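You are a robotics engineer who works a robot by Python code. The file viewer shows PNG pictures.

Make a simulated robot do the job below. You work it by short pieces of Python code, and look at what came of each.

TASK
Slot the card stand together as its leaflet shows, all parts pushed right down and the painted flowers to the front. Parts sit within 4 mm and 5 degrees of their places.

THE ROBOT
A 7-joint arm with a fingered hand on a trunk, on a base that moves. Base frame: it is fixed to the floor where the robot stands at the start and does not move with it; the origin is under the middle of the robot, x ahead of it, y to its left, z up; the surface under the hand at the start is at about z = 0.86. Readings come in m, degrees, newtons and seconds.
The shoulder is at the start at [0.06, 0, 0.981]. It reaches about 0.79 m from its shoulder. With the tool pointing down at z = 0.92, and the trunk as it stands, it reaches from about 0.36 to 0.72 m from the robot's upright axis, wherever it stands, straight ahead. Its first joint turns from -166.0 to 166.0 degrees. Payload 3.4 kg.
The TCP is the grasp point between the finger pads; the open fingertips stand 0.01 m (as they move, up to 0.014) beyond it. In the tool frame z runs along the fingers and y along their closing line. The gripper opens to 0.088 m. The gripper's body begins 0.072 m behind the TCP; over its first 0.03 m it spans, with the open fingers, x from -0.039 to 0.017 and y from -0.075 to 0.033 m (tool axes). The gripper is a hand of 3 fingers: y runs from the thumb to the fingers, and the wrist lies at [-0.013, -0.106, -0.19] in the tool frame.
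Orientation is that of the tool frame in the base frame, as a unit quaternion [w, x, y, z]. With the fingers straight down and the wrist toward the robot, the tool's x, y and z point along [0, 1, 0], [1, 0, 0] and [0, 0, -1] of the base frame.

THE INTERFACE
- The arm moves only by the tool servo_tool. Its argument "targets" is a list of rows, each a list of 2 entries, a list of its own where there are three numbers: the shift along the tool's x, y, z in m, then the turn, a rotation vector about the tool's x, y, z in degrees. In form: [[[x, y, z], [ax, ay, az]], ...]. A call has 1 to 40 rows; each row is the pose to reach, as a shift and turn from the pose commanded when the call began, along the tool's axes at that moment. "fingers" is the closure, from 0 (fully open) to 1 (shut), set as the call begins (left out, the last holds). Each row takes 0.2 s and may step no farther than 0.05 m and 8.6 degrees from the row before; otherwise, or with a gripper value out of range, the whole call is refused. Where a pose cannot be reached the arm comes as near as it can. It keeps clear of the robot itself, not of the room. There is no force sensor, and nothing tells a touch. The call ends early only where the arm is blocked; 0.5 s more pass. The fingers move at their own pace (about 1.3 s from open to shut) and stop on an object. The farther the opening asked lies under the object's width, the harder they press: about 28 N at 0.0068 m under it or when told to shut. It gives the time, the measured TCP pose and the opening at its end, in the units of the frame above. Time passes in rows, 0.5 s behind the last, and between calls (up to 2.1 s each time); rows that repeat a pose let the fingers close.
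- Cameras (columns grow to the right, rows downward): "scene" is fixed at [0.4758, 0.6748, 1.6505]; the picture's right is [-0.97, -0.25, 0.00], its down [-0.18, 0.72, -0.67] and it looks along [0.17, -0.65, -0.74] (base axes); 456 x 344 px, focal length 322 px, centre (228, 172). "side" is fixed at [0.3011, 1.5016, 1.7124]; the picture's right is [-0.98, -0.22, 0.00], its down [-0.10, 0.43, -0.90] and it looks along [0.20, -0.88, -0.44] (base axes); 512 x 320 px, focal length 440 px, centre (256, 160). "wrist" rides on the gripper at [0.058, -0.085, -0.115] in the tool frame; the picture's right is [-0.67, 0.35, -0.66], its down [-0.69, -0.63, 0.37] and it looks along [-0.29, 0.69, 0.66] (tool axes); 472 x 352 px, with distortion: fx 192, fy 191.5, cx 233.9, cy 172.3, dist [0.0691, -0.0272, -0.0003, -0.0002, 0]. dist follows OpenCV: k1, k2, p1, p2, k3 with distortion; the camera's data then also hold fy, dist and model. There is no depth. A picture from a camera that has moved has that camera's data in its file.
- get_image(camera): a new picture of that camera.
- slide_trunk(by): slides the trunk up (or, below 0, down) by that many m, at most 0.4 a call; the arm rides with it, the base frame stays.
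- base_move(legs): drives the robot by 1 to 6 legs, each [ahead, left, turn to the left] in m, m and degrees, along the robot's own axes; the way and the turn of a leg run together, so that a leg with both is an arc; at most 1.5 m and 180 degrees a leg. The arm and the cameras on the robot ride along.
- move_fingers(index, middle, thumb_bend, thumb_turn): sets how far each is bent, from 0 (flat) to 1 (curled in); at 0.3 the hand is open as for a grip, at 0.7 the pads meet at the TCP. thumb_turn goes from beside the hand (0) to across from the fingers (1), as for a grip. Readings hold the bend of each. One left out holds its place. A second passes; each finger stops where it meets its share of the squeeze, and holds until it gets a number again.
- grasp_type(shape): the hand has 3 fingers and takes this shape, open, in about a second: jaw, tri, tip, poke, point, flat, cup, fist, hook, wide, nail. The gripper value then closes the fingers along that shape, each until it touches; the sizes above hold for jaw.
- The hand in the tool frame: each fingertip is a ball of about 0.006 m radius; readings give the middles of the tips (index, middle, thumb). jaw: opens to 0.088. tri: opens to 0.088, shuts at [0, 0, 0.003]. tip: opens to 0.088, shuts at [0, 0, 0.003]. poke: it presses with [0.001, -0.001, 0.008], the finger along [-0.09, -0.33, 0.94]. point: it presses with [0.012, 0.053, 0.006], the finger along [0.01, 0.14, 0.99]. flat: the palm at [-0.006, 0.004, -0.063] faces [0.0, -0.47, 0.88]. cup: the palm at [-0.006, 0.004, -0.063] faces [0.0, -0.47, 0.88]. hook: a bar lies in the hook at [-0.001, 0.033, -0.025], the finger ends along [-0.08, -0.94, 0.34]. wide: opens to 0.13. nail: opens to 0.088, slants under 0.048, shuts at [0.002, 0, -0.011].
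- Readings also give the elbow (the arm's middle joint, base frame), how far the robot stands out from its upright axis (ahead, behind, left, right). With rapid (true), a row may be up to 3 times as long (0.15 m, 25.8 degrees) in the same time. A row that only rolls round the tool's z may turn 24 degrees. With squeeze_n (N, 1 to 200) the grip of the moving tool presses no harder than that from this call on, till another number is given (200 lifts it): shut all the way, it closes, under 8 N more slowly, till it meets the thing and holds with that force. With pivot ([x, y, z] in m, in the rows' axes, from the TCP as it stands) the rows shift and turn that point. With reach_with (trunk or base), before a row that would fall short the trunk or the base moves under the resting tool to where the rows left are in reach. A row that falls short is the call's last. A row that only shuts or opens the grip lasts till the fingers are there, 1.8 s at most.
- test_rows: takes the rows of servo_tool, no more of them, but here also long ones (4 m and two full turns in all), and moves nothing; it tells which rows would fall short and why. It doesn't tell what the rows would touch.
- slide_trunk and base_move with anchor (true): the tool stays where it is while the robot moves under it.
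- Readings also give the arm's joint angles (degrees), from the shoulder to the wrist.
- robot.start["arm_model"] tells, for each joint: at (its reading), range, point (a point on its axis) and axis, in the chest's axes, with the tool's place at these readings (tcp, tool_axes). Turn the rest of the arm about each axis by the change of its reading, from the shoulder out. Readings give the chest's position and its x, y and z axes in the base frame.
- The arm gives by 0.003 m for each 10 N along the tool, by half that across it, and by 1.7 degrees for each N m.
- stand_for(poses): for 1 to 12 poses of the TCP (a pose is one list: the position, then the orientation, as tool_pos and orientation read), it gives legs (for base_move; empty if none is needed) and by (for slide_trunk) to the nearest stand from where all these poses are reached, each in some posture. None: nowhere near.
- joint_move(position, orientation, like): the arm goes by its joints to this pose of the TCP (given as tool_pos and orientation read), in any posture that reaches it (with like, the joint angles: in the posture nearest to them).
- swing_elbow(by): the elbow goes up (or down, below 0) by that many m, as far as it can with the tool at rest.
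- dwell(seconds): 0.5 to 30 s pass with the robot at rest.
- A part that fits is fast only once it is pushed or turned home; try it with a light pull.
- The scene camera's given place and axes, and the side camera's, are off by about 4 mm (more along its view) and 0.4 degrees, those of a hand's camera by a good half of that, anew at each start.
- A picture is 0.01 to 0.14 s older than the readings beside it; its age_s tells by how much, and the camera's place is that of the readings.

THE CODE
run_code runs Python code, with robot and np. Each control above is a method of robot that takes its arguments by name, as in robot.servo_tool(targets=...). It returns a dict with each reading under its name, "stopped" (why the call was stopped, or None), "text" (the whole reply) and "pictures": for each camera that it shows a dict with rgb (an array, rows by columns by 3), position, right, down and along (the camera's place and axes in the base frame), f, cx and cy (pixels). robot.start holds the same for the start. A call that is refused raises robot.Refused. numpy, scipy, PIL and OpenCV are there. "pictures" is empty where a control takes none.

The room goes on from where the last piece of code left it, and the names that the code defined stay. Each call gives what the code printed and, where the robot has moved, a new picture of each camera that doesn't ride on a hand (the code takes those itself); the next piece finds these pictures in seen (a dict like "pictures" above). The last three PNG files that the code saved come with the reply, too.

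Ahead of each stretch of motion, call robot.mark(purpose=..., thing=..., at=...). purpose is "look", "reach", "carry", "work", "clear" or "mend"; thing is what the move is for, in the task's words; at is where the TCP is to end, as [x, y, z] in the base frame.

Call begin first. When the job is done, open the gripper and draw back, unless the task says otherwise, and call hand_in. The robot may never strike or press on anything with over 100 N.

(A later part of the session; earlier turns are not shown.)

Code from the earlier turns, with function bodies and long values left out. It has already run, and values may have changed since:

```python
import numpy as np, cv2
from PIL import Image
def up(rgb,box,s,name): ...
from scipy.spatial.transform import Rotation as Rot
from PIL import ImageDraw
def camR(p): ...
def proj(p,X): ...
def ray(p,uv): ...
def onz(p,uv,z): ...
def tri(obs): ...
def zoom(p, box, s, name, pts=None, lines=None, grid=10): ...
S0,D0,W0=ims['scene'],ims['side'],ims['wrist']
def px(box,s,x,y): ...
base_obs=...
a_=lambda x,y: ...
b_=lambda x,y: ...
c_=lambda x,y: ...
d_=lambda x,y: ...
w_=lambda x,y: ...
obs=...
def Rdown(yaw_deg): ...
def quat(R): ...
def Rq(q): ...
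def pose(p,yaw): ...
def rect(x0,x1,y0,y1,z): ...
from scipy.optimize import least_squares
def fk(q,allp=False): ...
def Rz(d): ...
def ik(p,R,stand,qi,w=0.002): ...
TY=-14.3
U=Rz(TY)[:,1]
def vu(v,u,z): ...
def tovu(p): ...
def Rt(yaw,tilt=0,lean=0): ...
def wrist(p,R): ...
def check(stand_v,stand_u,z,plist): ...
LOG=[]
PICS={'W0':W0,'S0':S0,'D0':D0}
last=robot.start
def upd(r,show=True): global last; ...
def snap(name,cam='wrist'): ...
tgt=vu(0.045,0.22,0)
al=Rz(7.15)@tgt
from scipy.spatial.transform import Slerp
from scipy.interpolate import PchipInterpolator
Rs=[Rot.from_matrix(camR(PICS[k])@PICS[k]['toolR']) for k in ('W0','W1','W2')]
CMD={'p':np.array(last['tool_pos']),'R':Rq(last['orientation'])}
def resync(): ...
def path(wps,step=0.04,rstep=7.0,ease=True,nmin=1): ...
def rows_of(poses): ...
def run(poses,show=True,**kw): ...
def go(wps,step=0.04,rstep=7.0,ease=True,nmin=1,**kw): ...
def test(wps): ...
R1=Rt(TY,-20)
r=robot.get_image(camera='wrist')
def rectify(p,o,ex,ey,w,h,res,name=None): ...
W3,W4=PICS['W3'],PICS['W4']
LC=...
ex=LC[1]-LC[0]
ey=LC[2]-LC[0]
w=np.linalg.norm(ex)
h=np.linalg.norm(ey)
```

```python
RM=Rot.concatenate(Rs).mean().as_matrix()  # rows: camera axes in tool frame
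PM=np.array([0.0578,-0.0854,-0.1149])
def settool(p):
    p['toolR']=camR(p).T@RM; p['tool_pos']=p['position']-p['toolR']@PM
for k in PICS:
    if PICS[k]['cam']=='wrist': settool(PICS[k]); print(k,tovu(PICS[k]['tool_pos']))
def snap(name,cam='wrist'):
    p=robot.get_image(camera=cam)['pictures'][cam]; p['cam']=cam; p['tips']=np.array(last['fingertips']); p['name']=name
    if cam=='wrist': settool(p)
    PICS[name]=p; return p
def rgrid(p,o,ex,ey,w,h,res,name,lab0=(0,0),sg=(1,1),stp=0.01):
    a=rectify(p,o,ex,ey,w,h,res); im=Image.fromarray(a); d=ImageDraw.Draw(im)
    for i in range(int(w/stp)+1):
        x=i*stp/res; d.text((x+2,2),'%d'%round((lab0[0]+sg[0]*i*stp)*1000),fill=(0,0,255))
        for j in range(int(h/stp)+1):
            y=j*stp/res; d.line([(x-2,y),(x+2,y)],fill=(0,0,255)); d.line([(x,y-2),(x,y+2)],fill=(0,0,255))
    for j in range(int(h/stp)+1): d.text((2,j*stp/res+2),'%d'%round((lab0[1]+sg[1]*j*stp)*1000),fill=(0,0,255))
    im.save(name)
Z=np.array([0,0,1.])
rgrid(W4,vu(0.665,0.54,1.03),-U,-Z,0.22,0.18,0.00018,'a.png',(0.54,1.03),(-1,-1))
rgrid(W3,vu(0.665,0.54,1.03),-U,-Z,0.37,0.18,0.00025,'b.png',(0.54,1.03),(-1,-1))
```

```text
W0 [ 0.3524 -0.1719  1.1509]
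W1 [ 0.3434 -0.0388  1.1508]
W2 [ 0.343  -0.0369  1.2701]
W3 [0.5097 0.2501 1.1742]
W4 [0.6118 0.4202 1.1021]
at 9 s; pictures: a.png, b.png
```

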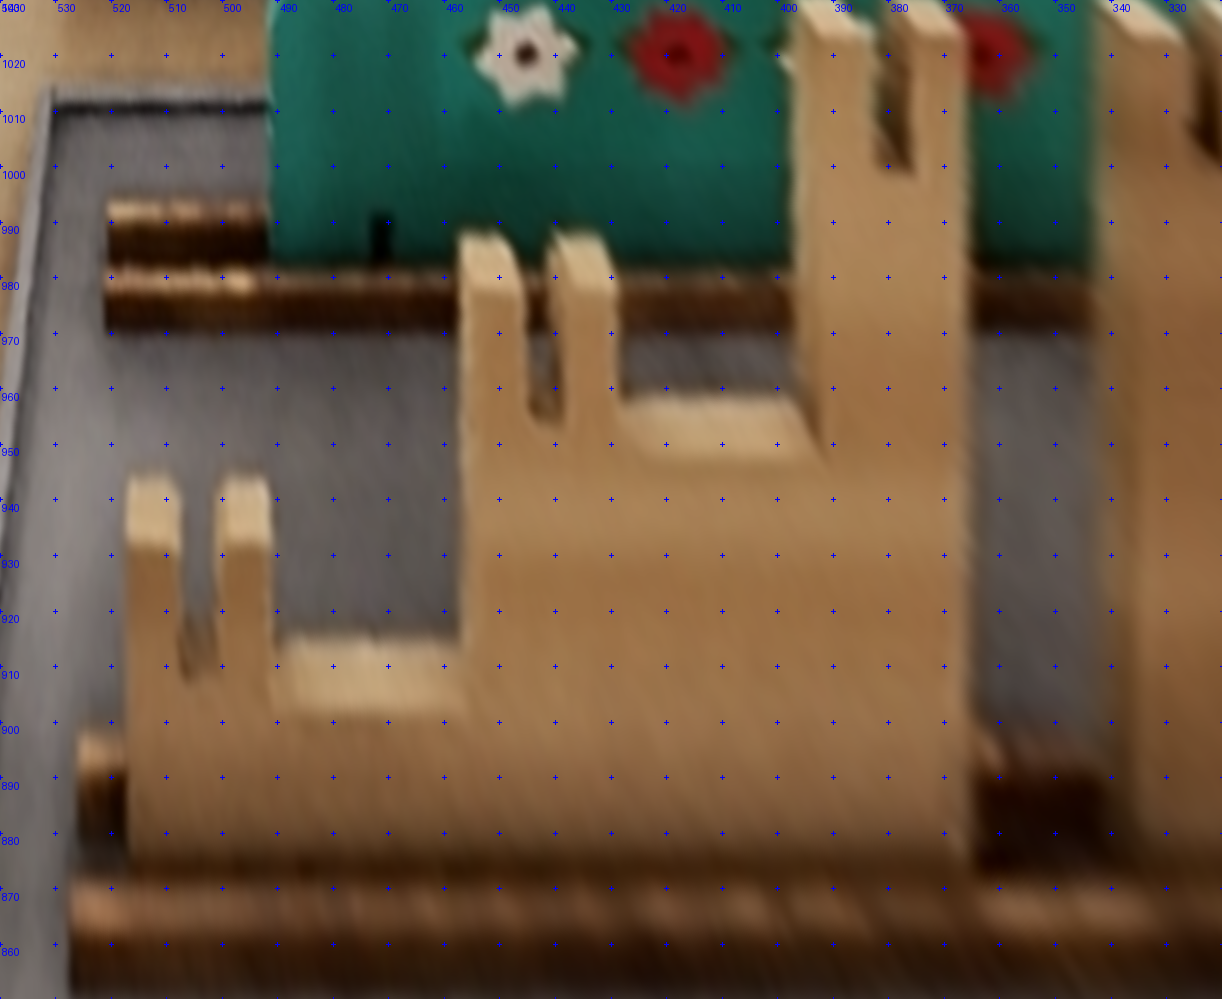

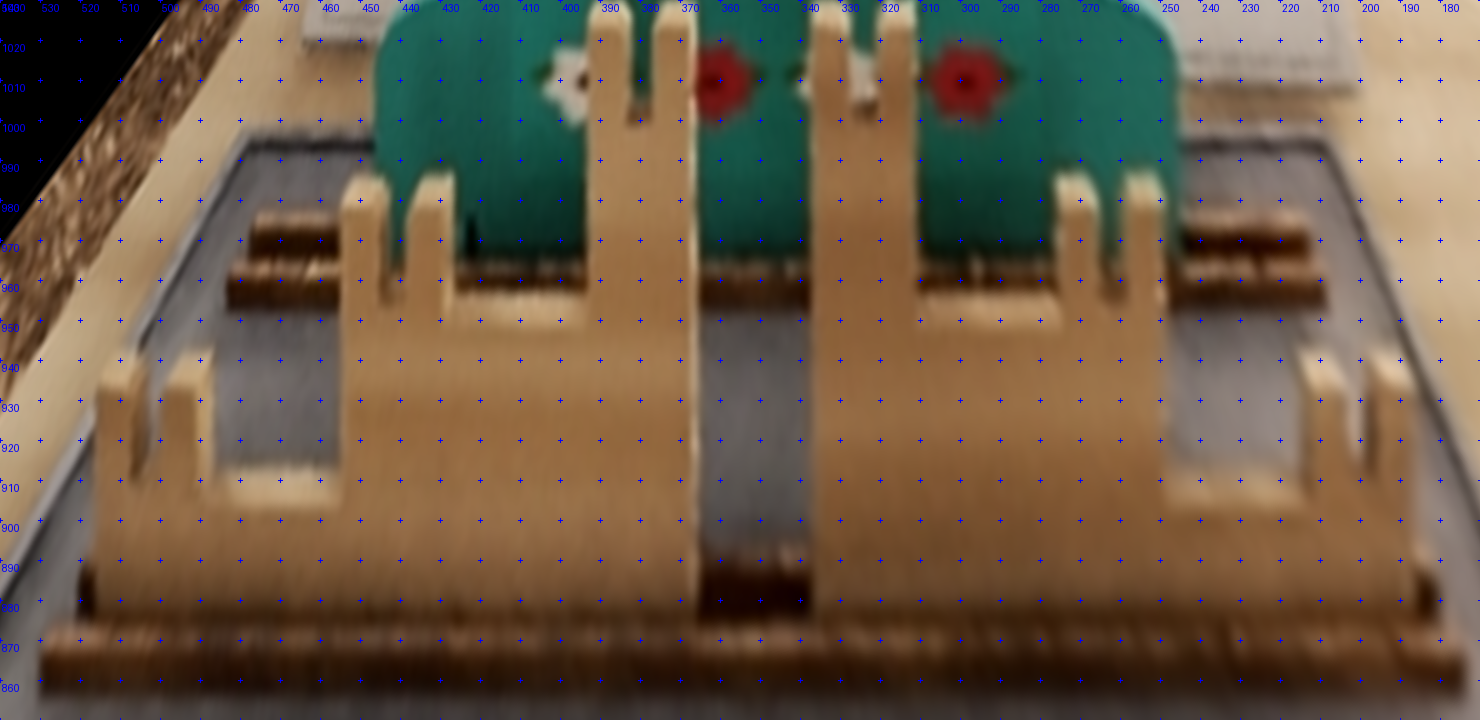

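```python
src=r'''
from scipy.ndimage import map_coordinates
def rv(a): return Rot.from_rotvec(np.radians(a)).as_matrix()
RT=Rz(TY)
class Prism:
    # poly in local (a,b), extruded along c; M maps (a,b,c) to the part frame
    def __init__(s,poly,c0,c1,M,skip=(),tag=''):
        s.poly=np.array(poly,float); s.c0=c0; s.c1=c1; s.M=np.array(M,float); s.skip=skip; s.tag=tag
    def edges(s):
        n=len(s.poly); A=np.c_[s.poly,np.full(n,s.c0)]@s.M.T; B=np.c_[s.poly,np.full(n,s.c1)]@s.M.T
        return np.concatenate([np.stack([A,np.roll(A,-1,0)],1),np.stack([B,np.roll(B,-1,0)],1),np.stack([A,B],1)])
    def normals(s):
        p=s.poly; d=np.roll(p,-1,0)-p; ar=np.sum(p[:,0]*np.roll(p[:,1],-1)-p[:,1]*np.roll(p[:,0],-1))
        nn=np.c_[d[:,1],-d[:,0]]*np.sign(ar); nn/=np.linalg.norm(nn,axis=1)[:,None]+1e-12; n=len(p)
        return np.concatenate([np.c_[nn,-np.ones(n)],np.c_[nn,np.ones(n)],np.c_[nn+np.roll(nn,1,0),np.zeros(n)]])@s.M.T
    def hit(s,X,C):
        Mi=np.linalg.inv(s.M); X=X@Mi.T; C=Mi@C; d=C-X
        dz=np.where(abs(d[:,2])<1e-12,1e-12,d[:,2]); ta=(s.c0-X[:,2])/dz; tb=(s.c1-X[:,2])/dz
        t0=np.maximum(np.minimum(ta,tb),0); t1=np.minimum(np.maximum(ta,tb),1); ok=t1>t0
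        out=np.zeros(len(X),bool)
        if not ok.any(): return out
        a=(X[ok]+d[ok]*t0[ok,None])[:,:2]; b=(X[ok]+d[ok]*t1[ok,None])[:,:2]
        p=s.poly; q=np.roll(p,-1,0)
        cr=((p[None,:,1]>a[:,None,1])!=(q[None,:,1]>a[:,None,1]))&(a[:,None,0]<(q[:,0]-p[:,0])[None]*(a[:,None,1]-p[None,:,1])/((q[:,1]-p[:,1])[None]+1e-15)+p[None,:,0])
        ins=cr.sum(1)%2==1
        r=(b-a)[:,None]; e=(q-p)[None]; w=p[None]-a[:,None]
        den=r[...,0]*e[...,1]-r[...,1]*e[...,0]; den=np.where(abs(den)<1e-18,1e-18,den)
        t=(w[...,0]*e[...,1]-w[...,1]*e[...,0])/den; u=(w[...,0]*r[...,1]-w[...,1]*r[...,0])/den
        out[ok]=ins|((t>0)&(t<1)&(u>0)&(u<1)).any(1); return out
MXZ=[[1,0,0],[0,0,1],[0,1,0]]; MYZ=[[0,0,1],[1,0,0],[0,1,0]]; MXY=np.eye(3)
def box(x0,x1,y0,y1,z0,z1,**k): return Prism([[x0,y0],[x1,y0],[x1,y1],[x0,y1]],z0,z1,MXY,**k)
# all in mm. part frames: x to the back, y to the left, z up as they sit in the stand
def side_geo(D):
    pw,pi,sw,c=D['pw'],D['pitch'],D['sw'],D['ch']; L=2*pi+pw; pts=[[-L/2,0]]
    for i in range(3):
        xc=(i-1)*pi; top=D['h0']+D['hp']+i*D['dz']; sb=top-D['sd']; co=D['cho']
        pts+=[[xc-pw/2,top-2*co],[xc-pw/2+co,top],[xc-sw/2-c,top],[xc-sw/2,top-2*c],[xc-sw/2,sb],[xc+sw/2,sb],[xc+sw/2,top-2*c],[xc+sw/2+c,top],[xc+pw/2-co,top],[xc+pw/2,top-2*co]]
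        if i<2: pts+=[[xc+pw/2,D['h0']+i*D['dz']],[xc+pi-pw/2,D['h0']+i*D['dz']]]
    pts+=[[L/2,0]]
    return [Prism(pts,-D['ts']/2,D['ts']/2,MXZ)]
def panel_geo(D,kind):
    L=D['Lp']/2; g=D['gs']/2; nw=D['nw']/2; nd=D['nd']
    pts=[[-L,0],[-g-nw,0],[-g-nw,nd],[-g+nw,nd],[-g+nw,0],[g-nw,0],[g-nw,nd],[g+nw,nd],[g+nw,0],[L,0]]
    if kind=='g':
        ys=np.array([1,.96,.88,.75,.55,.3,0]); hs=[D['ga%d'%i] for i in range(7)]
        pts+=[[L*y,h] for y,h in zip(ys,hs)]+[[-L*y,h] for y,h in zip(ys[-2::-1],hs[-2::-1])]
        return [Prism(pts,-D['tp']/2,D['tp']/2,MYZ,skip=[2*len(pts)+i for i in range(11,len(pts)-1)])]
    pts+=[[L,D['Hp']],[-L,D['Hp']]]
    return [Prism(pts,-D['tp']/2,D['tp']/2,MYZ)]
def shelf_geo(D): return [box(-D['Ws']/2,D['Ws']/2,-D['Ls']/2,D['Ls']/2,-D['Ts'],0)]
def base_geo(D):
    a,b=D['Bx']/2,D['By']/2; g=D['gs']/2; w=D['gw']/2; l=D['gl']/2; T=D['Bt']; o=D['gxo']
    body=box(-a,a,-b,b,-T,0); out=[body]
    for sgn in (1,-1): out.append(box(-l+o,l+o,sgn*g-w,sgn*g+w,0.001,0.002,skip=[0,1,2,3,8,9,10,11],tag='flat'))
    return out
def rail_geo(D):
    L=D['Lr']/2; return [box(sg*D['rg']/2,sg*(D['rg']/2+D['rw']),-L,L,0,D['rh']) for sg in (1,-1)]
GEO={'side':side_geo,'g':lambda D:panel_geo(D,'g'),'p':lambda D:panel_geo(D,'p'),'shelf':shelf_geo,'base':base_geo,'rail':rail_geo}
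def opose(D,o):
    n=o['name']; t=np.array([D[n+'.x'],D[n+'.y'],D[n+'.z']]); R=rv([D[n+'.rx'],D[n+'.ry'],0])@Rz(D[n+'.rz'])
    if 'R0' in o: R=R@o['R0']
    if o.get('parent') in OBJ:
        Rp,tp=opose(D,OBJ[o['parent']]); return Rp@R,Rp@t+tp
    return R,t
def campose(D,k):
    # camera pose in table axes (v,u,z), mm. returns R (rows: cam axes), C, and the tool pose
    p=PICS[k]; R=camR(p)@RT; C=RT.T@p['position']*1000
    if p['cam']=='wrist':
        Rt_=R.T@RM; tp=C-Rt_@PM*1000
        Rt_=Rt_@rv([D.get(k+'.rx',0),D.get(k+'.ry',0),D.get(k+'.rz',0)]); tp=tp+[D.get(k+'.x',0),D.get(k+'.y',0),D.get(k+'.z',0)]
        Rm=rv([D['m.rx'],D['m.ry'],D['m.rz']])@RM; Pm=PM*1000+[D['m.x'],D['m.y'],D['m.z']]
        return Rm@Rt_.T,tp+Rt_@Pm,Rt_,tp
    c=p['cam']
    return rv([D[c+'.rx'],D[c+'.ry'],D[c+'.rz']])@R,C+[D[c+'.x'],D[c+'.y'],D[c+'.z']],p.get('Rt_'),p.get('tp_')
def cproj(p,R,C,X,D=None):
    c=(X-C)@R.T; z=np.maximum(c[:,2],1e-3); x=c[:,0]/z; y=c[:,1]/z; fs=1
    if 'dist' in p:
        k1,k2,p1,p2,k3=p['dist']; r2=np.minimum(x*x+y*y,3.); f=1+k1*r2+k2*r2*r2
        x,y=x*f+2*p1*x*y+p2*(r2+2*x*x), y*f+p1*(r2+2*y*y)+2*p2*x*y
        if D is not None:
            fs=1+D.get('m.f',0)/100
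            return np.stack([p['f']*fs*x+p['cx']+D.get('m.cx',0),p['fy']*fs*y+p['cy']+D.get('m.cy',0)],1)
    return np.stack([p['f']*x+p['cx'],p.get('fy',p['f'])*y+p['cy']],1)
def wpose(D,o,k,cp=None):
    R,t=opose(D,o)
    if o.get('parent')=='tool':
        cp=cp or campose(D,o.get('toolview',{}).get(k,k)); 
        if cp[2] is None: cp=campose(D,PICS[k]['wview'])
        return cp[2]@R,cp[2]@t+cp[3]
    return R,t
def handmask(p):
    m=np.zeros(p['rgb'].shape[:2],np.uint8)
    if p['cam']!='wrist':
        for poly in p.get('mask',[]): cv2.fillPoly(m,[np.int32(poly)],1)
        return m>0
    cv2.fillPoly(m,[np.int32([(283,140),(300,135),(345,148),(402,183),(440,165),(472,160),(472,352),(368,352),(362,292),(335,265),(310,225),(290,175)])],1)
    tp=p['tips']*1000; uv=cproj(p,RM,PM*1000,tp)
    for i in (0,1):
        u=np.int32(uv[i]); cv2.circle(m,tuple(map(int,u)),12,1,-1); mid=(int(u[0]*0.55+285*0.45-4),int(u[1]*0.55+150*.45-4+i*10))
        cv2.line(m,tuple(map(int,u)),mid,1,26); cv2.line(m,mid,(290,152+i*15),1,28)
    u=uv[2]; b=np.array([300,195]); cv2.circle(m,(int(u[0]),int(u[1])),15,1,-1)
    m1=u+(b-u)*0.33+[3,17]; m2=u+(b-u)*0.68+[0,6]
    cv2.line(m,(int(u[0]),int(u[1])),(int(m1[0]),int(m1[1])),1,38); cv2.circle(m,(int(m2[0]),int(m2[1])),42,1,-1);cv2.circle(m,(300,200),28,1,-1); cv2.circle(m,(int(m1[0]+10),int(m1[1])),25,1,-1)
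    for poly in p.get('mask',[]): cv2.fillPoly(m,[np.int32(poly)],1)
    return m>0
def samples(D,k,names,spacing=2.0,usemask=True):
    p=PICS[k]; cp=campose(D,k); R,C=cp[:2]; H,W=p['rgb'].shape[:2]
    items=[]
    for n in names:
        o=OBJ[n]; Ro,to=wpose(D,o,k,cp); items.append((n,Ro,to,GEO[o['geo']](D)))
    hm=handmask(p); out=[]
    for n,Ro,to,prs in items:
        E=np.concatenate([pr.edges() for pr in prs]); N=np.concatenate([pr.normals() for pr in prs])
        sk=np.zeros(len(E),bool); off=0
        for pr in prs: sk[[off+i for i in pr.skip]]=True; off+=3*len(pr.poly)
        Ew=E@Ro.T+to; ids=[];ts=[]
        ua=cproj(p,R,C,Ew[:,0],D); ub=cproj(p,R,C,Ew[:,1],D); ln=np.minimum(np.linalg.norm(ua-ub,axis=1),900)
        for i in range(len(E)):
            if sk[i] or ln[i]<2.4: continue
            m=max(1,int((ln[i]-2.4)/spacing)+1); t=(np.arange(m)+.5)/m; t=1.2/ln[i]+t*(1-2.4/ln[i]); ids+=[i]*m; ts+=list(t)
        if not ids: continue
        ids=np.array(ids); ts=np.array(ts); X=Ew[ids,0]+(Ew[ids,1]-Ew[ids,0])*ts[:,None]
        uv=cproj(p,R,C,X,D); c=(X-C)@R.T
        ok=(c[:,2]>20)&(np.hypot(c[:,0],c[:,1])<1.6*c[:,2])&(uv[:,0]>3)&(uv[:,0]<W-3)&(uv[:,1]>3)&(uv[:,1]<H-3)
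        if usemask: ok[ok]&=~hm[uv[ok,1].astype(int),uv[ok,0].astype(int)]
        ids,ts,X,uv=ids[ok],ts[ok],X[ok],uv[ok]
        Xo=X+N[ids]@Ro.T*0.05; ok=np.ones(len(X),bool)
        for n2,R2,t2,prs2 in items:
            for pr in prs2:
                if pr.tag=='flat' or not ok.any(): continue
                ok[ok]&=~pr.hit((Xo[ok]-t2)@R2,R2.T@(C-t2))
        ids,ts,X,uv=ids[ok],ts[ok],X[ok],uv[ok]
        if len(ids)==0: continue
        d=Ew[ids,1]-Ew[ids,0]; d/=np.linalg.norm(d,axis=1)[:,None]; tg=cproj(p,R,C,X+d*0.1,D)-uv; tg/=np.linalg.norm(tg,axis=1)[:,None]+1e-12
        out.append(dict(k=k,n=n,ids=ids,ts=ts,uv=uv,tg=tg))
    return out
from scipy.spatial import cKDTree
def measure(S,rad,minsep=2.0,fitn=None):
    if not S: return []
    p=PICS[S[0]['k']]; im=p['rgb'].astype(np.float32); 
    allu=np.concatenate([s['uv'] for s in S]); allt=np.concatenate([s['tg'] for s in S]); alli=np.concatenate([s['ids']+1000*j for j,s in enumerate(S)]); tree=cKDTree(allu)
    out=[]; ds=np.arange(-rad-1,rad+1.01,0.25)
    for j,s in enumerate(S):
        if fitn is not None and s['n'] not in fitn: continue
        uv,tg=s['uv'],s['tg']; nr=np.c_[-tg[:,1],tg[:,0]]
        crowd=np.zeros(len(uv),bool)
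        for i,l in enumerate(tree.query_ball_point(uv,minsep+1)):
            l=np.array(l); l=l[alli[l]!=s['ids'][i]+1000*j]
            if len(l):
                dn=abs((allu[l]-uv[i])@nr[i]); par=abs(allt[l]@tg[i])>0.85
                crowd[i]=np.any(par&(dn<minsep)&(dn>0.4))
        prof=0
        for a in (-0.8,0,0.8):
            Q=uv[:,None]+nr[:,None]*ds[None,:,None]+tg[:,None]*a-0.5
            if 'spl' not in p:
                from scipy.ndimage import spline_filter
                p['spl']=[spline_filter(im[...,c],3) for c in range(3)]
            prof=prof+np.stack([map_coordinates(p['spl'][c],[Q[...,1],Q[...,0]],order=3,prefilter=False,mode='nearest') for c in range(3)],-1)/3
        g=np.linalg.norm(prof[:,4:]-prof[:,:-4],axis=2); dd=ds[2:-2]
        pk=(g[:,1:-1]>=g[:,:-2])&(g[:,1:-1]>g[:,2:]); sc=np.where(pk,g[:,1:-1]**0.7*np.exp(-0.5*(dd[1:-1]/(0.6*rad))**2),0)
        b=sc.argmax(1)+1; ii=np.arange(len(uv)); g0,g1,g2=g[ii,b-1],g[ii,b],g[ii,b+1]
        off=dd[b]+0.25*0.5*(g0-g2)/np.minimum(g0-2*g1+g2,-1e-6); ok=(sc.max(1)>0)&(g1>9)&~crowd
        if ok.any(): out.append(dict(k=s['k'],n=s['n'],ids=s['ids'][ok],ts=s['ts'][ok],nr=nr[ok],m=(uv+nr*off[:,None])[ok],w=np.minimum(g1[ok]/35,1)**0.7))
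    return out
def resid(D,M,PTS=()):
    cps={}; geo={}; out=[]
    for m in M:
        k=m['k']; o=OBJ[m['n']]
        if k not in cps: cps[k]=campose(D,k)
        if o['geo'] not in geo: geo[o['geo']]=np.concatenate([pr.edges() for pr in GEO[o['geo']](D)])
        E=geo[o['geo']][m['ids']]; Ro,to=wpose(D,o,k,cps[k]); X=(E[:,0]+(E[:,1]-E[:,0])*m['ts'][:,None])@Ro.T+to
        out.append(((cproj(PICS[k],cps[k][0],cps[k][1],X,D)-m['m'])*m['nr']).sum(1))
    return out
def fit(D,views,free,rads=(3,2,1.5),sig=0.6,fitn=None,extra=None,verbose=True,minsep=2.0):
    # views: {pic: [objects]}; free: {param: (prior mean or None, sigma)}
    keys=list(free); mu=np.array([D.get(k,0.) if free[k][0] is None else free[k][0] for k in keys],float); sg=np.array([free[k][1] for k in keys],float)
    for k in keys: D.setdefault(k,0.)
    for rad in rads:
        M=[]
        for k,ns in views.items(): M+=measure(samples(D,k,ns),rad,minsep,fitn)
        W=np.concatenate([m['w']*(1 if PICS[m['k']]['cam']=='wrist' else 0.7) for m in M])/sig
        F=lambda:np.concatenate(resid(D,M))
        r0=F(); J=np.zeros((len(r0),len(keys))); off=np.cumsum([0]+[len(m['ids']) for m in M])
        e0=extra(D) if extra else np.zeros(0); Je=np.zeros((len(e0),len(keys)))
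        for j,k in enumerate(keys):
            pre=k.split('.')[0]
            if pre in PICS: sel=[i for i,m in enumerate(M) if m['k']==pre or PICS[m['k']].get('wview')==pre]
            elif pre in OBJ: sel=[i for i,m in enumerate(M) if m['n']==pre or OBJ[m['n']].get('parent')==pre or OBJ.get(OBJ[m['n']].get('parent'),{}).get('parent')==pre]
            else: sel=list(range(len(M)))
            D[k]+=0.01
            for i,rr in zip(sel,resid(D,[M[i] for i in sel])): J[off[i]:off[i+1],j]=(rr-r0[off[i]:off[i+1]])/0.01
            if extra: Je[:,j]=(extra(D)-e0)/0.01
            D[k]-=0.01
        x0=np.array([D[k] for k in keys]); dx=np.zeros(len(keys)); c=max(0.35,rad/4)
        for it in range(12):
            r=r0+J@dx; w=W**2/(1+(r/c)**2)
            A=J.T@(J*w[:,None])+np.diag(1/sg**2)+Je.T@Je; b=-J.T@(w*r0)-(x0-mu)/sg**2-Je.T@e0; dx=np.linalg.solve(A,b)
        for k,v in zip(keys,x0+dx): D[k]=float(v)
    r=F(); cov=np.linalg.inv(A); sd=dict(zip(keys,np.sqrt(np.diag(cov))))
    if verbose: print('n',len(r),'med|r|',round(float(np.median(abs(r))),3))
    fit.M=M; fit.cov=cov; fit.keys=keys
    return sd
def show(D,k,names,bx,s,name,usemask=True):
    p=PICS[k]; x0,y0,x1,y1=bx
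    a=cv2.resize(np.ascontiguousarray(p['rgb'][y0:y1,x0:x1]),None,fx=s,fy=s,interpolation=cv2.INTER_CUBIC); im=Image.fromarray(a); d=ImageDraw.Draw(im)
    for S in samples(D,k,names,spacing=max(0.6,5/s),usemask=usemask):
        for u,v in S['uv']:
            u=(u-x0)*s; v=(v-y0)*s; d.rectangle([u-.5,v-.5,u+.5,v+.5],fill=(0,60,255))
    for x in range((x0//20+1)*20,x1,20): d.text(((x-x0)*s,0),'|%d'%x,fill=(255,0,0))
    for y in range((y0//20+1)*20,y1,20): d.text((0,(y-y0)*s-5),'-%d'%y,fill=(255,0,0))
    im.save(name)
S6=('x','y','z','rx','ry','rz')
def addobj(name,geo,x,y,z,rz=0,rx=0,ry=0,**k):
    OBJ[name]=dict(name=name,geo=geo,**k)
    for a,v in zip(S6,(x,y,z,rx,ry,rz)): D[name+'.'+a]=float(v)
def fr(n,st,sr,zero=False,only=S6): return {n+'.'+a:(0 if zero else None,st if len(a)==1 else sr) for a in only}
def pr(n,sd=None): print(n,' '.join('%s=%.2f'%(a,D.get(n+'.'+a,0))+('(%.2f)'%sd[n+'.'+a] if sd and n+'.'+a in sd else '') for a in S6))
'''
open('fitlib.py','w').write(src); exec(src)
OBJ={}
D=dict(pw=27,pitch=62,sw=7,ch=1,cho=0.3,h0=43,hp=30,dz=45,sd=24,ts=7.5,Lp=258,gs=203,nw=8,nd=16,Hp=52,tp=7,Ws=33,Ls=250,Ts=4,Bx=168,By=250,Bt=16,gw=8,gl=153,gxo=0,Lr=347,rg=9,rw=4,rh=10,
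 ga0=55,ga1=66,ga2=76,ga3=86,ga4=95,ga5=102,ga6=105)
for n in ('m','scene','side'):
    for a in S6: D[n+'.'+a]=0.
addobj('s1','side',668.5,442,859,-90); addobj('s2','side',668.5,263,859,90)
addobj('G','g',738,355,859); addobj('Y','p',588,355,859); addobj('K','p',523,355,859)
addobj('h2','shelf',624,343,870); addobj('h1','shelf',448,423,878,0,-5.8)
c=tovu(np.array([0.6027,-0.2718,0.867]))*1000; addobj('B','base',c[0],c[1],867,2)
for n,v in (('rK',523.5),('rY',588.5),('rS',668),('rG',738.5)): addobj(n,'rail',v,354,859)
ALL=list(OBJ)
show(D,'W3',ALL,(0,20,280,330),4,'a.png'); show(D,'W4',ALL,(0,90,290,352),4,'b.png'); show(D,'S0',ALL,(100,90,330,330),5,'c.png')
```

```text
at 9 s; pictures: a.png, b.png, c.png
```

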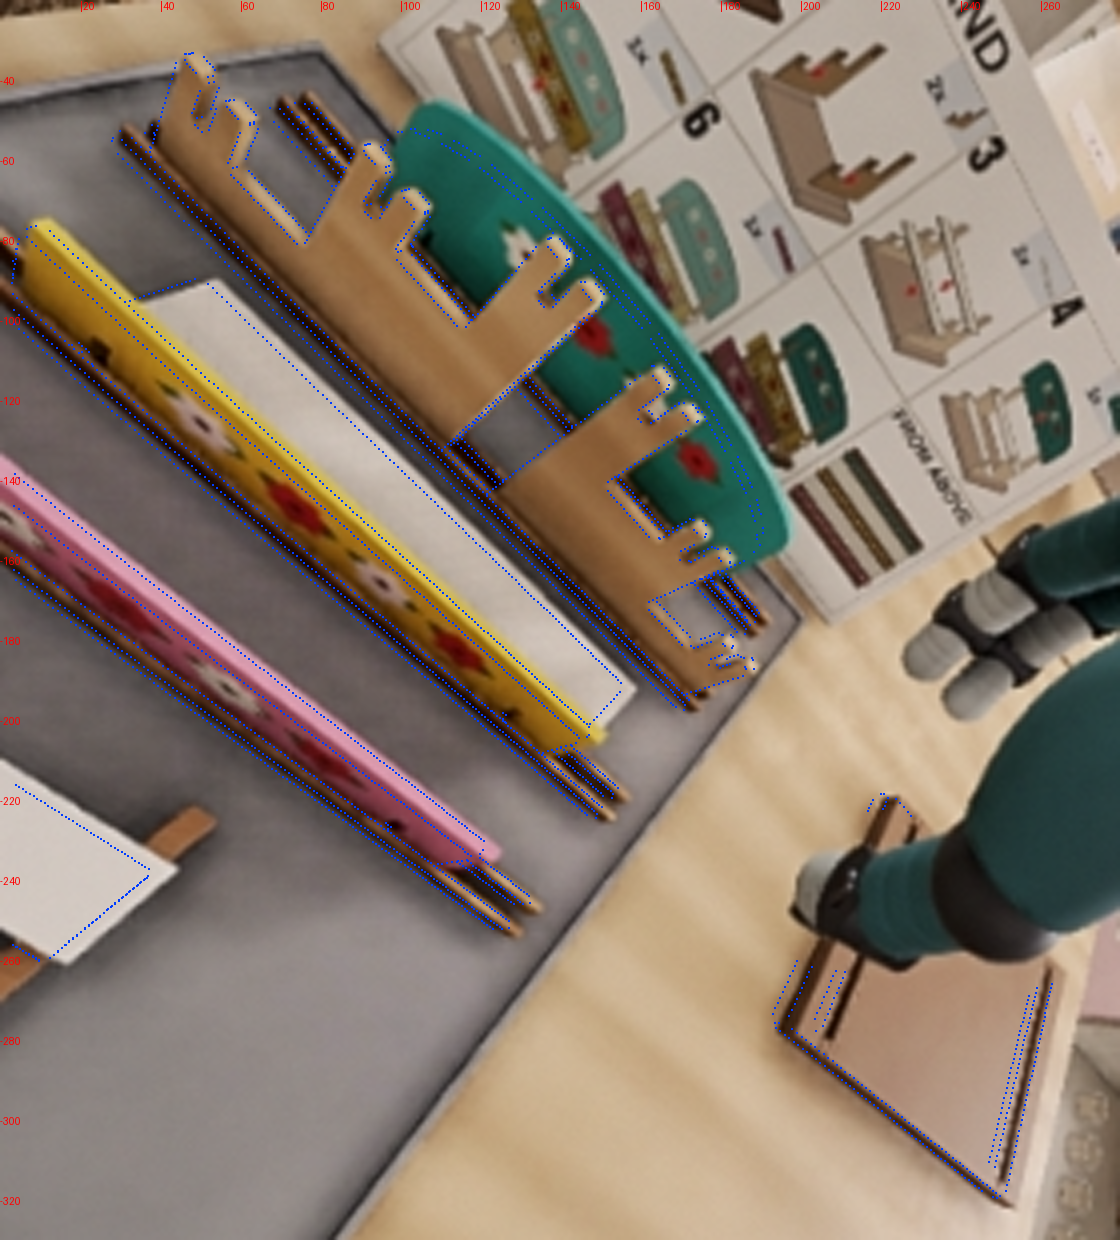

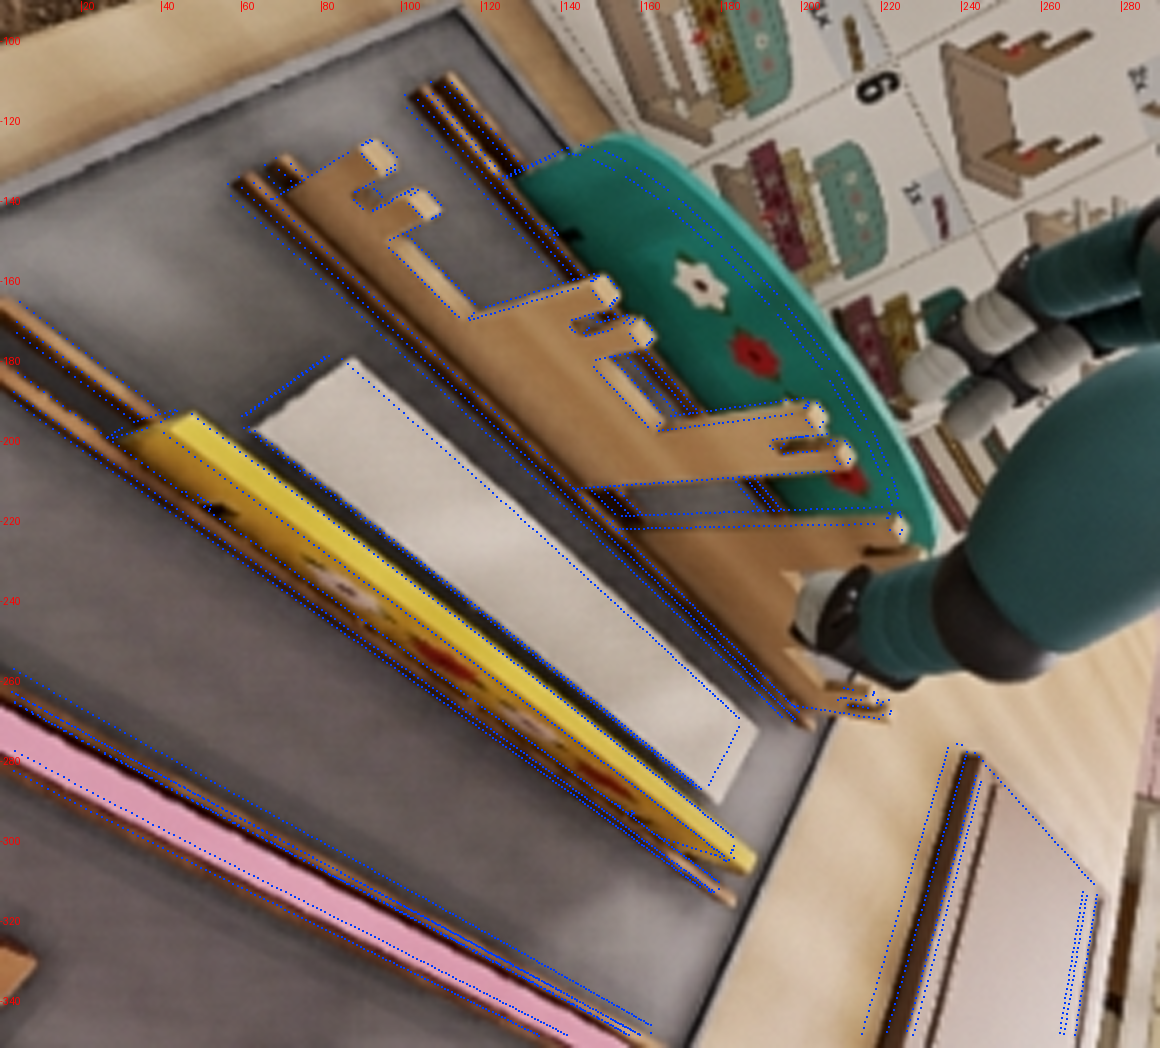

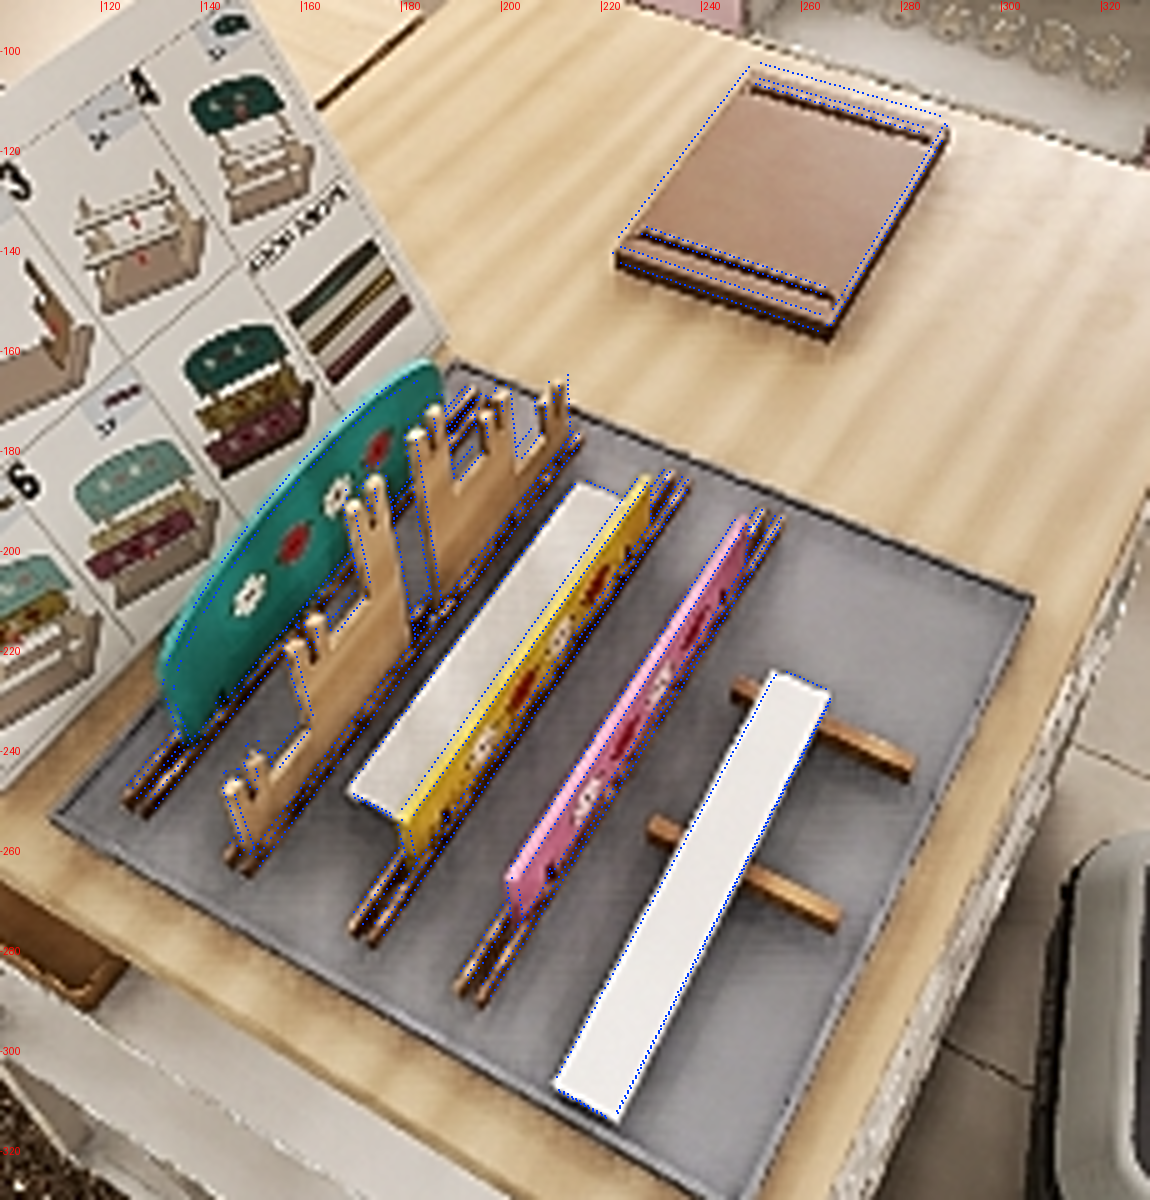

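```python
nm={id(S0):'S0',id(D0):'D0',id(W0):'W0'}
PO={k:[(nm[id(p)],uv) for p,uv in o] for k,o in {**obs,**{'b_'+k:v for k,v in base_obs.items()}}.items()}
w3=lambda x,y:('W3',px((0,20),4,x,y)); w4=lambda x,y:('W4',px((0,90),4,x,y)); w1=lambda x,y:('W1',(x/2,y/2)); w2=lambda x,y:('W2',(x/2,y/2))
PO['sh2_bl']+=[w3(217,279),w4(353,357),w2(46,45)]; PO['sh2_br']+=[w3(637,689),w4(757,732),w1(250,151),w2(227,212)]
PO['sh1_br']+=[w3(178,870)]; PO['sh1_fr']+=[w3(68,963)]
PO['b_fl']+=[w3(790,1031),w1(349,316),w2(311,350)]; PO['b_fr']+=[w3(1010,1205),w2(434,450)]; PO['b_bl']+=[w4(982,755),w1(408,249),w2(370,286),w3(897,797)]; PO['b_br']+=[w4(1103,895),w2(469,376),w3(1066,970)]
PO['b_gl_f']+=[w3(829,1040),w1(369,326),w2(331,357)]; PO['b_gr_f']+=[w3(1000,1180),w2(429,438),w1(478,418)]
PO['y_tl']+=[w3(37,221),w4(180,420)]; PO['y_tr']+=[w3(602,739),w4(753,866)]; PO['p_tr']+=[w3(499,855)]
PO['g_fw1']+=[w4(701,286)]; PO['g_fr1']+=[w4(755,355)]; PO['g_fr2']+=[w3(697,462)]; PO['y_fr2']+=[w3(460,648),w4(605,780)]
PO['s1_l0']+=[w3(198,65),w4(377,156)];PO['s1_l1']+=[w3(241,110),w4(424,205)];PO['s1_m0']+=[w3(377,156),w4(605,291)];PO['s1_m1']+=[w3(418,203),w4(644,334)];PO['s1_t0']+=[w3(560,250),w4(818,418)];PO['s1_t1']+=[w3(594,291),w4(845,456)]
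PO['s2_t1']+=[w3(664,377),w4(902,529)];PO['s2_t0']+=[w3(694,414)]
keys=[c+'.'+a for c in ('m','scene','side') for a in S6]+[k+'.'+a for k in ('W0','W1','W2','W3','W4') for a in S6]
sg=np.array([2.5]*3+[.3]*3+([4]*3+[.4]*3)*2+([.6]*3+[.1]*3)*5)
names=list(PO); X0=np.array([tovu(tri([(PICS[k],uv) for k,uv in PO[n]])[0])*1000 for n in names])
def f(x):
    E=dict(zip(keys,x[:len(keys)])); X=x[len(keys):].reshape(-1,3); cp={k:campose(E,k) for k in PICS}
    r=[(cproj(PICS[k],cp[k][0],cp[k][1],X[i][None])[0]-uv)/0.5 for i,n in enumerate(names) for k,uv in PO[n]]
    r=np.concatenate(r); r=np.sign(r)*np.sqrt(2*2*(np.sqrt(1+r*r/2)-1))
    return np.concatenate([r,x[:len(keys)]/sg])
s=least_squares(f,np.concatenate([np.zeros(len(keys)),X0.ravel()]),max_nfev=15)
D.update(dict(zip(keys,map(float,s.x[:len(keys)])))); XP=dict(zip(names,s.x[len(keys):].reshape(-1,3)))
print(np.sqrt(np.mean(s.fun**2)))
for n in ('m','scene','side','W0','W1','W2','W3','W4'): pr(n)
for n in names: print(n,np.round(XP[n],1))
```

```text
0.4477256870922255
m x=1.89 y=-0.47 z=2.44 rx=-0.25 ry=0.01 rz=-0.19
scene x=-0.67 y=3.64 z=3.69 rx=-0.36 ry=-0.05 rz=0.22
side x=0.01 y=-3.10 z=1.14 rx=-0.13 ry=0.04 rz=-0.03
W0 x=-0.22 y=-0.19 z=-0.24 rx=0.06 ry=0.01 rz=0.02
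W1 x=0.18 y=0.38 z=0.05 rx=-0.03 ry=0.07 rz=-0.01
W2 x=0.25 y=-0.04 z=0.17 rx=-0.08 ry=-0.02 rz=0.01
W3 x=-0.43 y=-0.03 z=0.22 rx=0.06 ry=-0.03 rz=-0.00
W4 x=0.25 y=-0.12 z=-0.30 rx=-0.03 ry=-0.02 rz=-0.02
s1_l0 [666.8 515.2 932.6]
s1_l1 [666.8 497.4 933.2]
s1_m0 [667.  453.1 976.9]
s1_m1 [667.7 434.9 976.5]
s1_t0 [ 667.5  390.8 1021.4]
s1_t1 [ 667.   373.7 1021.9]
s2_t1 [ 667.2  335.5 1022.1]
s2_t0 [ 667.6  317.4 1021.4]
s2_m1 [669.3 271.2 973.3]
s2_m0 [667.5 256.2 976.2]
s2_l1 [665.9 212.9 930.3]
s2_l0 [668.5 194.5 930.4]
y_tl [587.4 484.7 917.8]
y_tr [587.1 225.7 918.8]
p_tl [522.7 485.3 918.7]
p_tr [523.4 225.9 918.5]
sh2_bl [641.1 466.6 875.6]
sh2_br [640.2 216.7 874.7]
sh1_bl [464.1 545.4 871.6]
sh1_fl [429.2 545.6 873.4]
sh1_br [468.  297.5 894.4]
sh1_fr [434.3 297.3 896.1]
tray_fl [359.1 553.2 866.1]
tray_fr [360.  156.7 867.2]
tray_bl [775.8 552.6 864. ]
tray_br [774.5 157.2 867. ]
pr_l [523.1 527.  870.2]
pr_r [521.8 179.  870.5]
yr_l [587.5 526.8 871.4]
yr_r [587.6 181.  870.4]
sr_l [667.1 527.1 871.9]
sr_r [665.6 181.5 870.8]
gr_l [737.2 526.6 872.9]
gr_r [737.2 181.  871. ]
g_fw1 [734.  415.8 930.9]
g_fr1 [733.5 376.  932.1]
g_fw2 [732.7 335.8 932. ]
g_fr2 [734.2 293.4 930.1]
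y_fr2 [584.8 293.8 893.3]
p_fr2 [520.2 292.4 893.1]
bat1_f [379.6 403.3 874. ]
bat2_f [379.2 304.9 876.5]
bat2_b [488.  302.3 873.7]
bat1_b [486.4 403.9 875.7]
b_fl [560.4   9.7 871.5]
b_bl [728.4  15.  873.4]
b_fr [ 570.2 -239.3  870.1]
b_br [ 739.9 -234.   871.4]
b_fl_b [560.9   9.5 855.2]
b_gl_f [569.  -16.1 874.4]
b_gl_b [722.6  -9.4 873.9]
b_gr_f [ 576.7 -214.9  874.5]
at 9 s; pictures: none, as the robot has not moved
```

```python
addobj('s1','side',667.2,444,864,-90); addobj('s2','side',667.2,264.5,864,90); D.update(h0=38.5,pitch=62,dz=44.5)
addobj('G','g',737,355,864); addobj('Y','p',587.5,355.3,864); addobj('K','p',523,355.5,864); D.update(Hp=54.5,Lp=260)
addobj('h2','shelf',623.8,341.6,875); addobj('h1','shelf',449,421.5,884,1,-5.3)
addobj('B','base',649.7,-112.1,873.5,2.0)
for n,v in (('rK',523),('rY',587.5),('rS',667),('rG',737)): addobj(n,'rail',v,354,864)
def crect(D,k,o,ex,ey,w,h,res,name=None,lab0=(0,0),sg=(1,1),stp=10):
    p=PICS[k]; R,C=campose(D,k)[:2]
    xs=(np.arange(int(w/res))+.5)*res; ys=(np.arange(int(h/res))+.5)*res
    X=np.array(o)+xs[None,:,None]*np.array(ex)+ys[:,None,None]*np.array(ey)
    uv=cproj(p,R,C,X.reshape(-1,3),D).reshape(len(ys),len(xs),2).astype(np.float32)-0.5
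    a=cv2.remap(p['rgb'],uv[...,0],uv[...,1],cv2.INTER_LANCZOS4)
    im=Image.fromarray(a); d=ImageDraw.Draw(im)
    if stp:
        for i in range(int(w/stp)+1):
            x=i*stp/res; d.text((x+2,2),'%d'%round(lab0[0]+sg[0]*i*stp),fill=(0,0,255))
            for j in range(int(h/stp)+1):
                y=j*stp/res; d.line([(x-2,y),(x+2,y)],fill=(0,0,255)); d.line([(x,y-2),(x,y+2)],fill=(0,0,255))
        for j in range(int(h/stp)+1): d.text((2,j*stp/res+2),'%d'%round(lab0[1]+sg[1]*j*stp),fill=(0,0,255))
    if name: im.save(name)
    return im
crect(D,'W4',[733.5,500,990],[0,-1,0],[0,0,-1],290,130,0.22,'a.png',(500,990),(-1,-1))
crect(D,'W3',[584,500,930],[0,-1,0],[0,0,-1],290,80,0.22,'b.png',(500,930),(-1,-1))
crect(D,'W0',[750,30,873.5],[0,-1,0],[-1,0,0],290,210,0.25,'c.png',(30,750),(-1,-1))
```

```text
at 9 s; pictures: a.png, b.png, c.png
```

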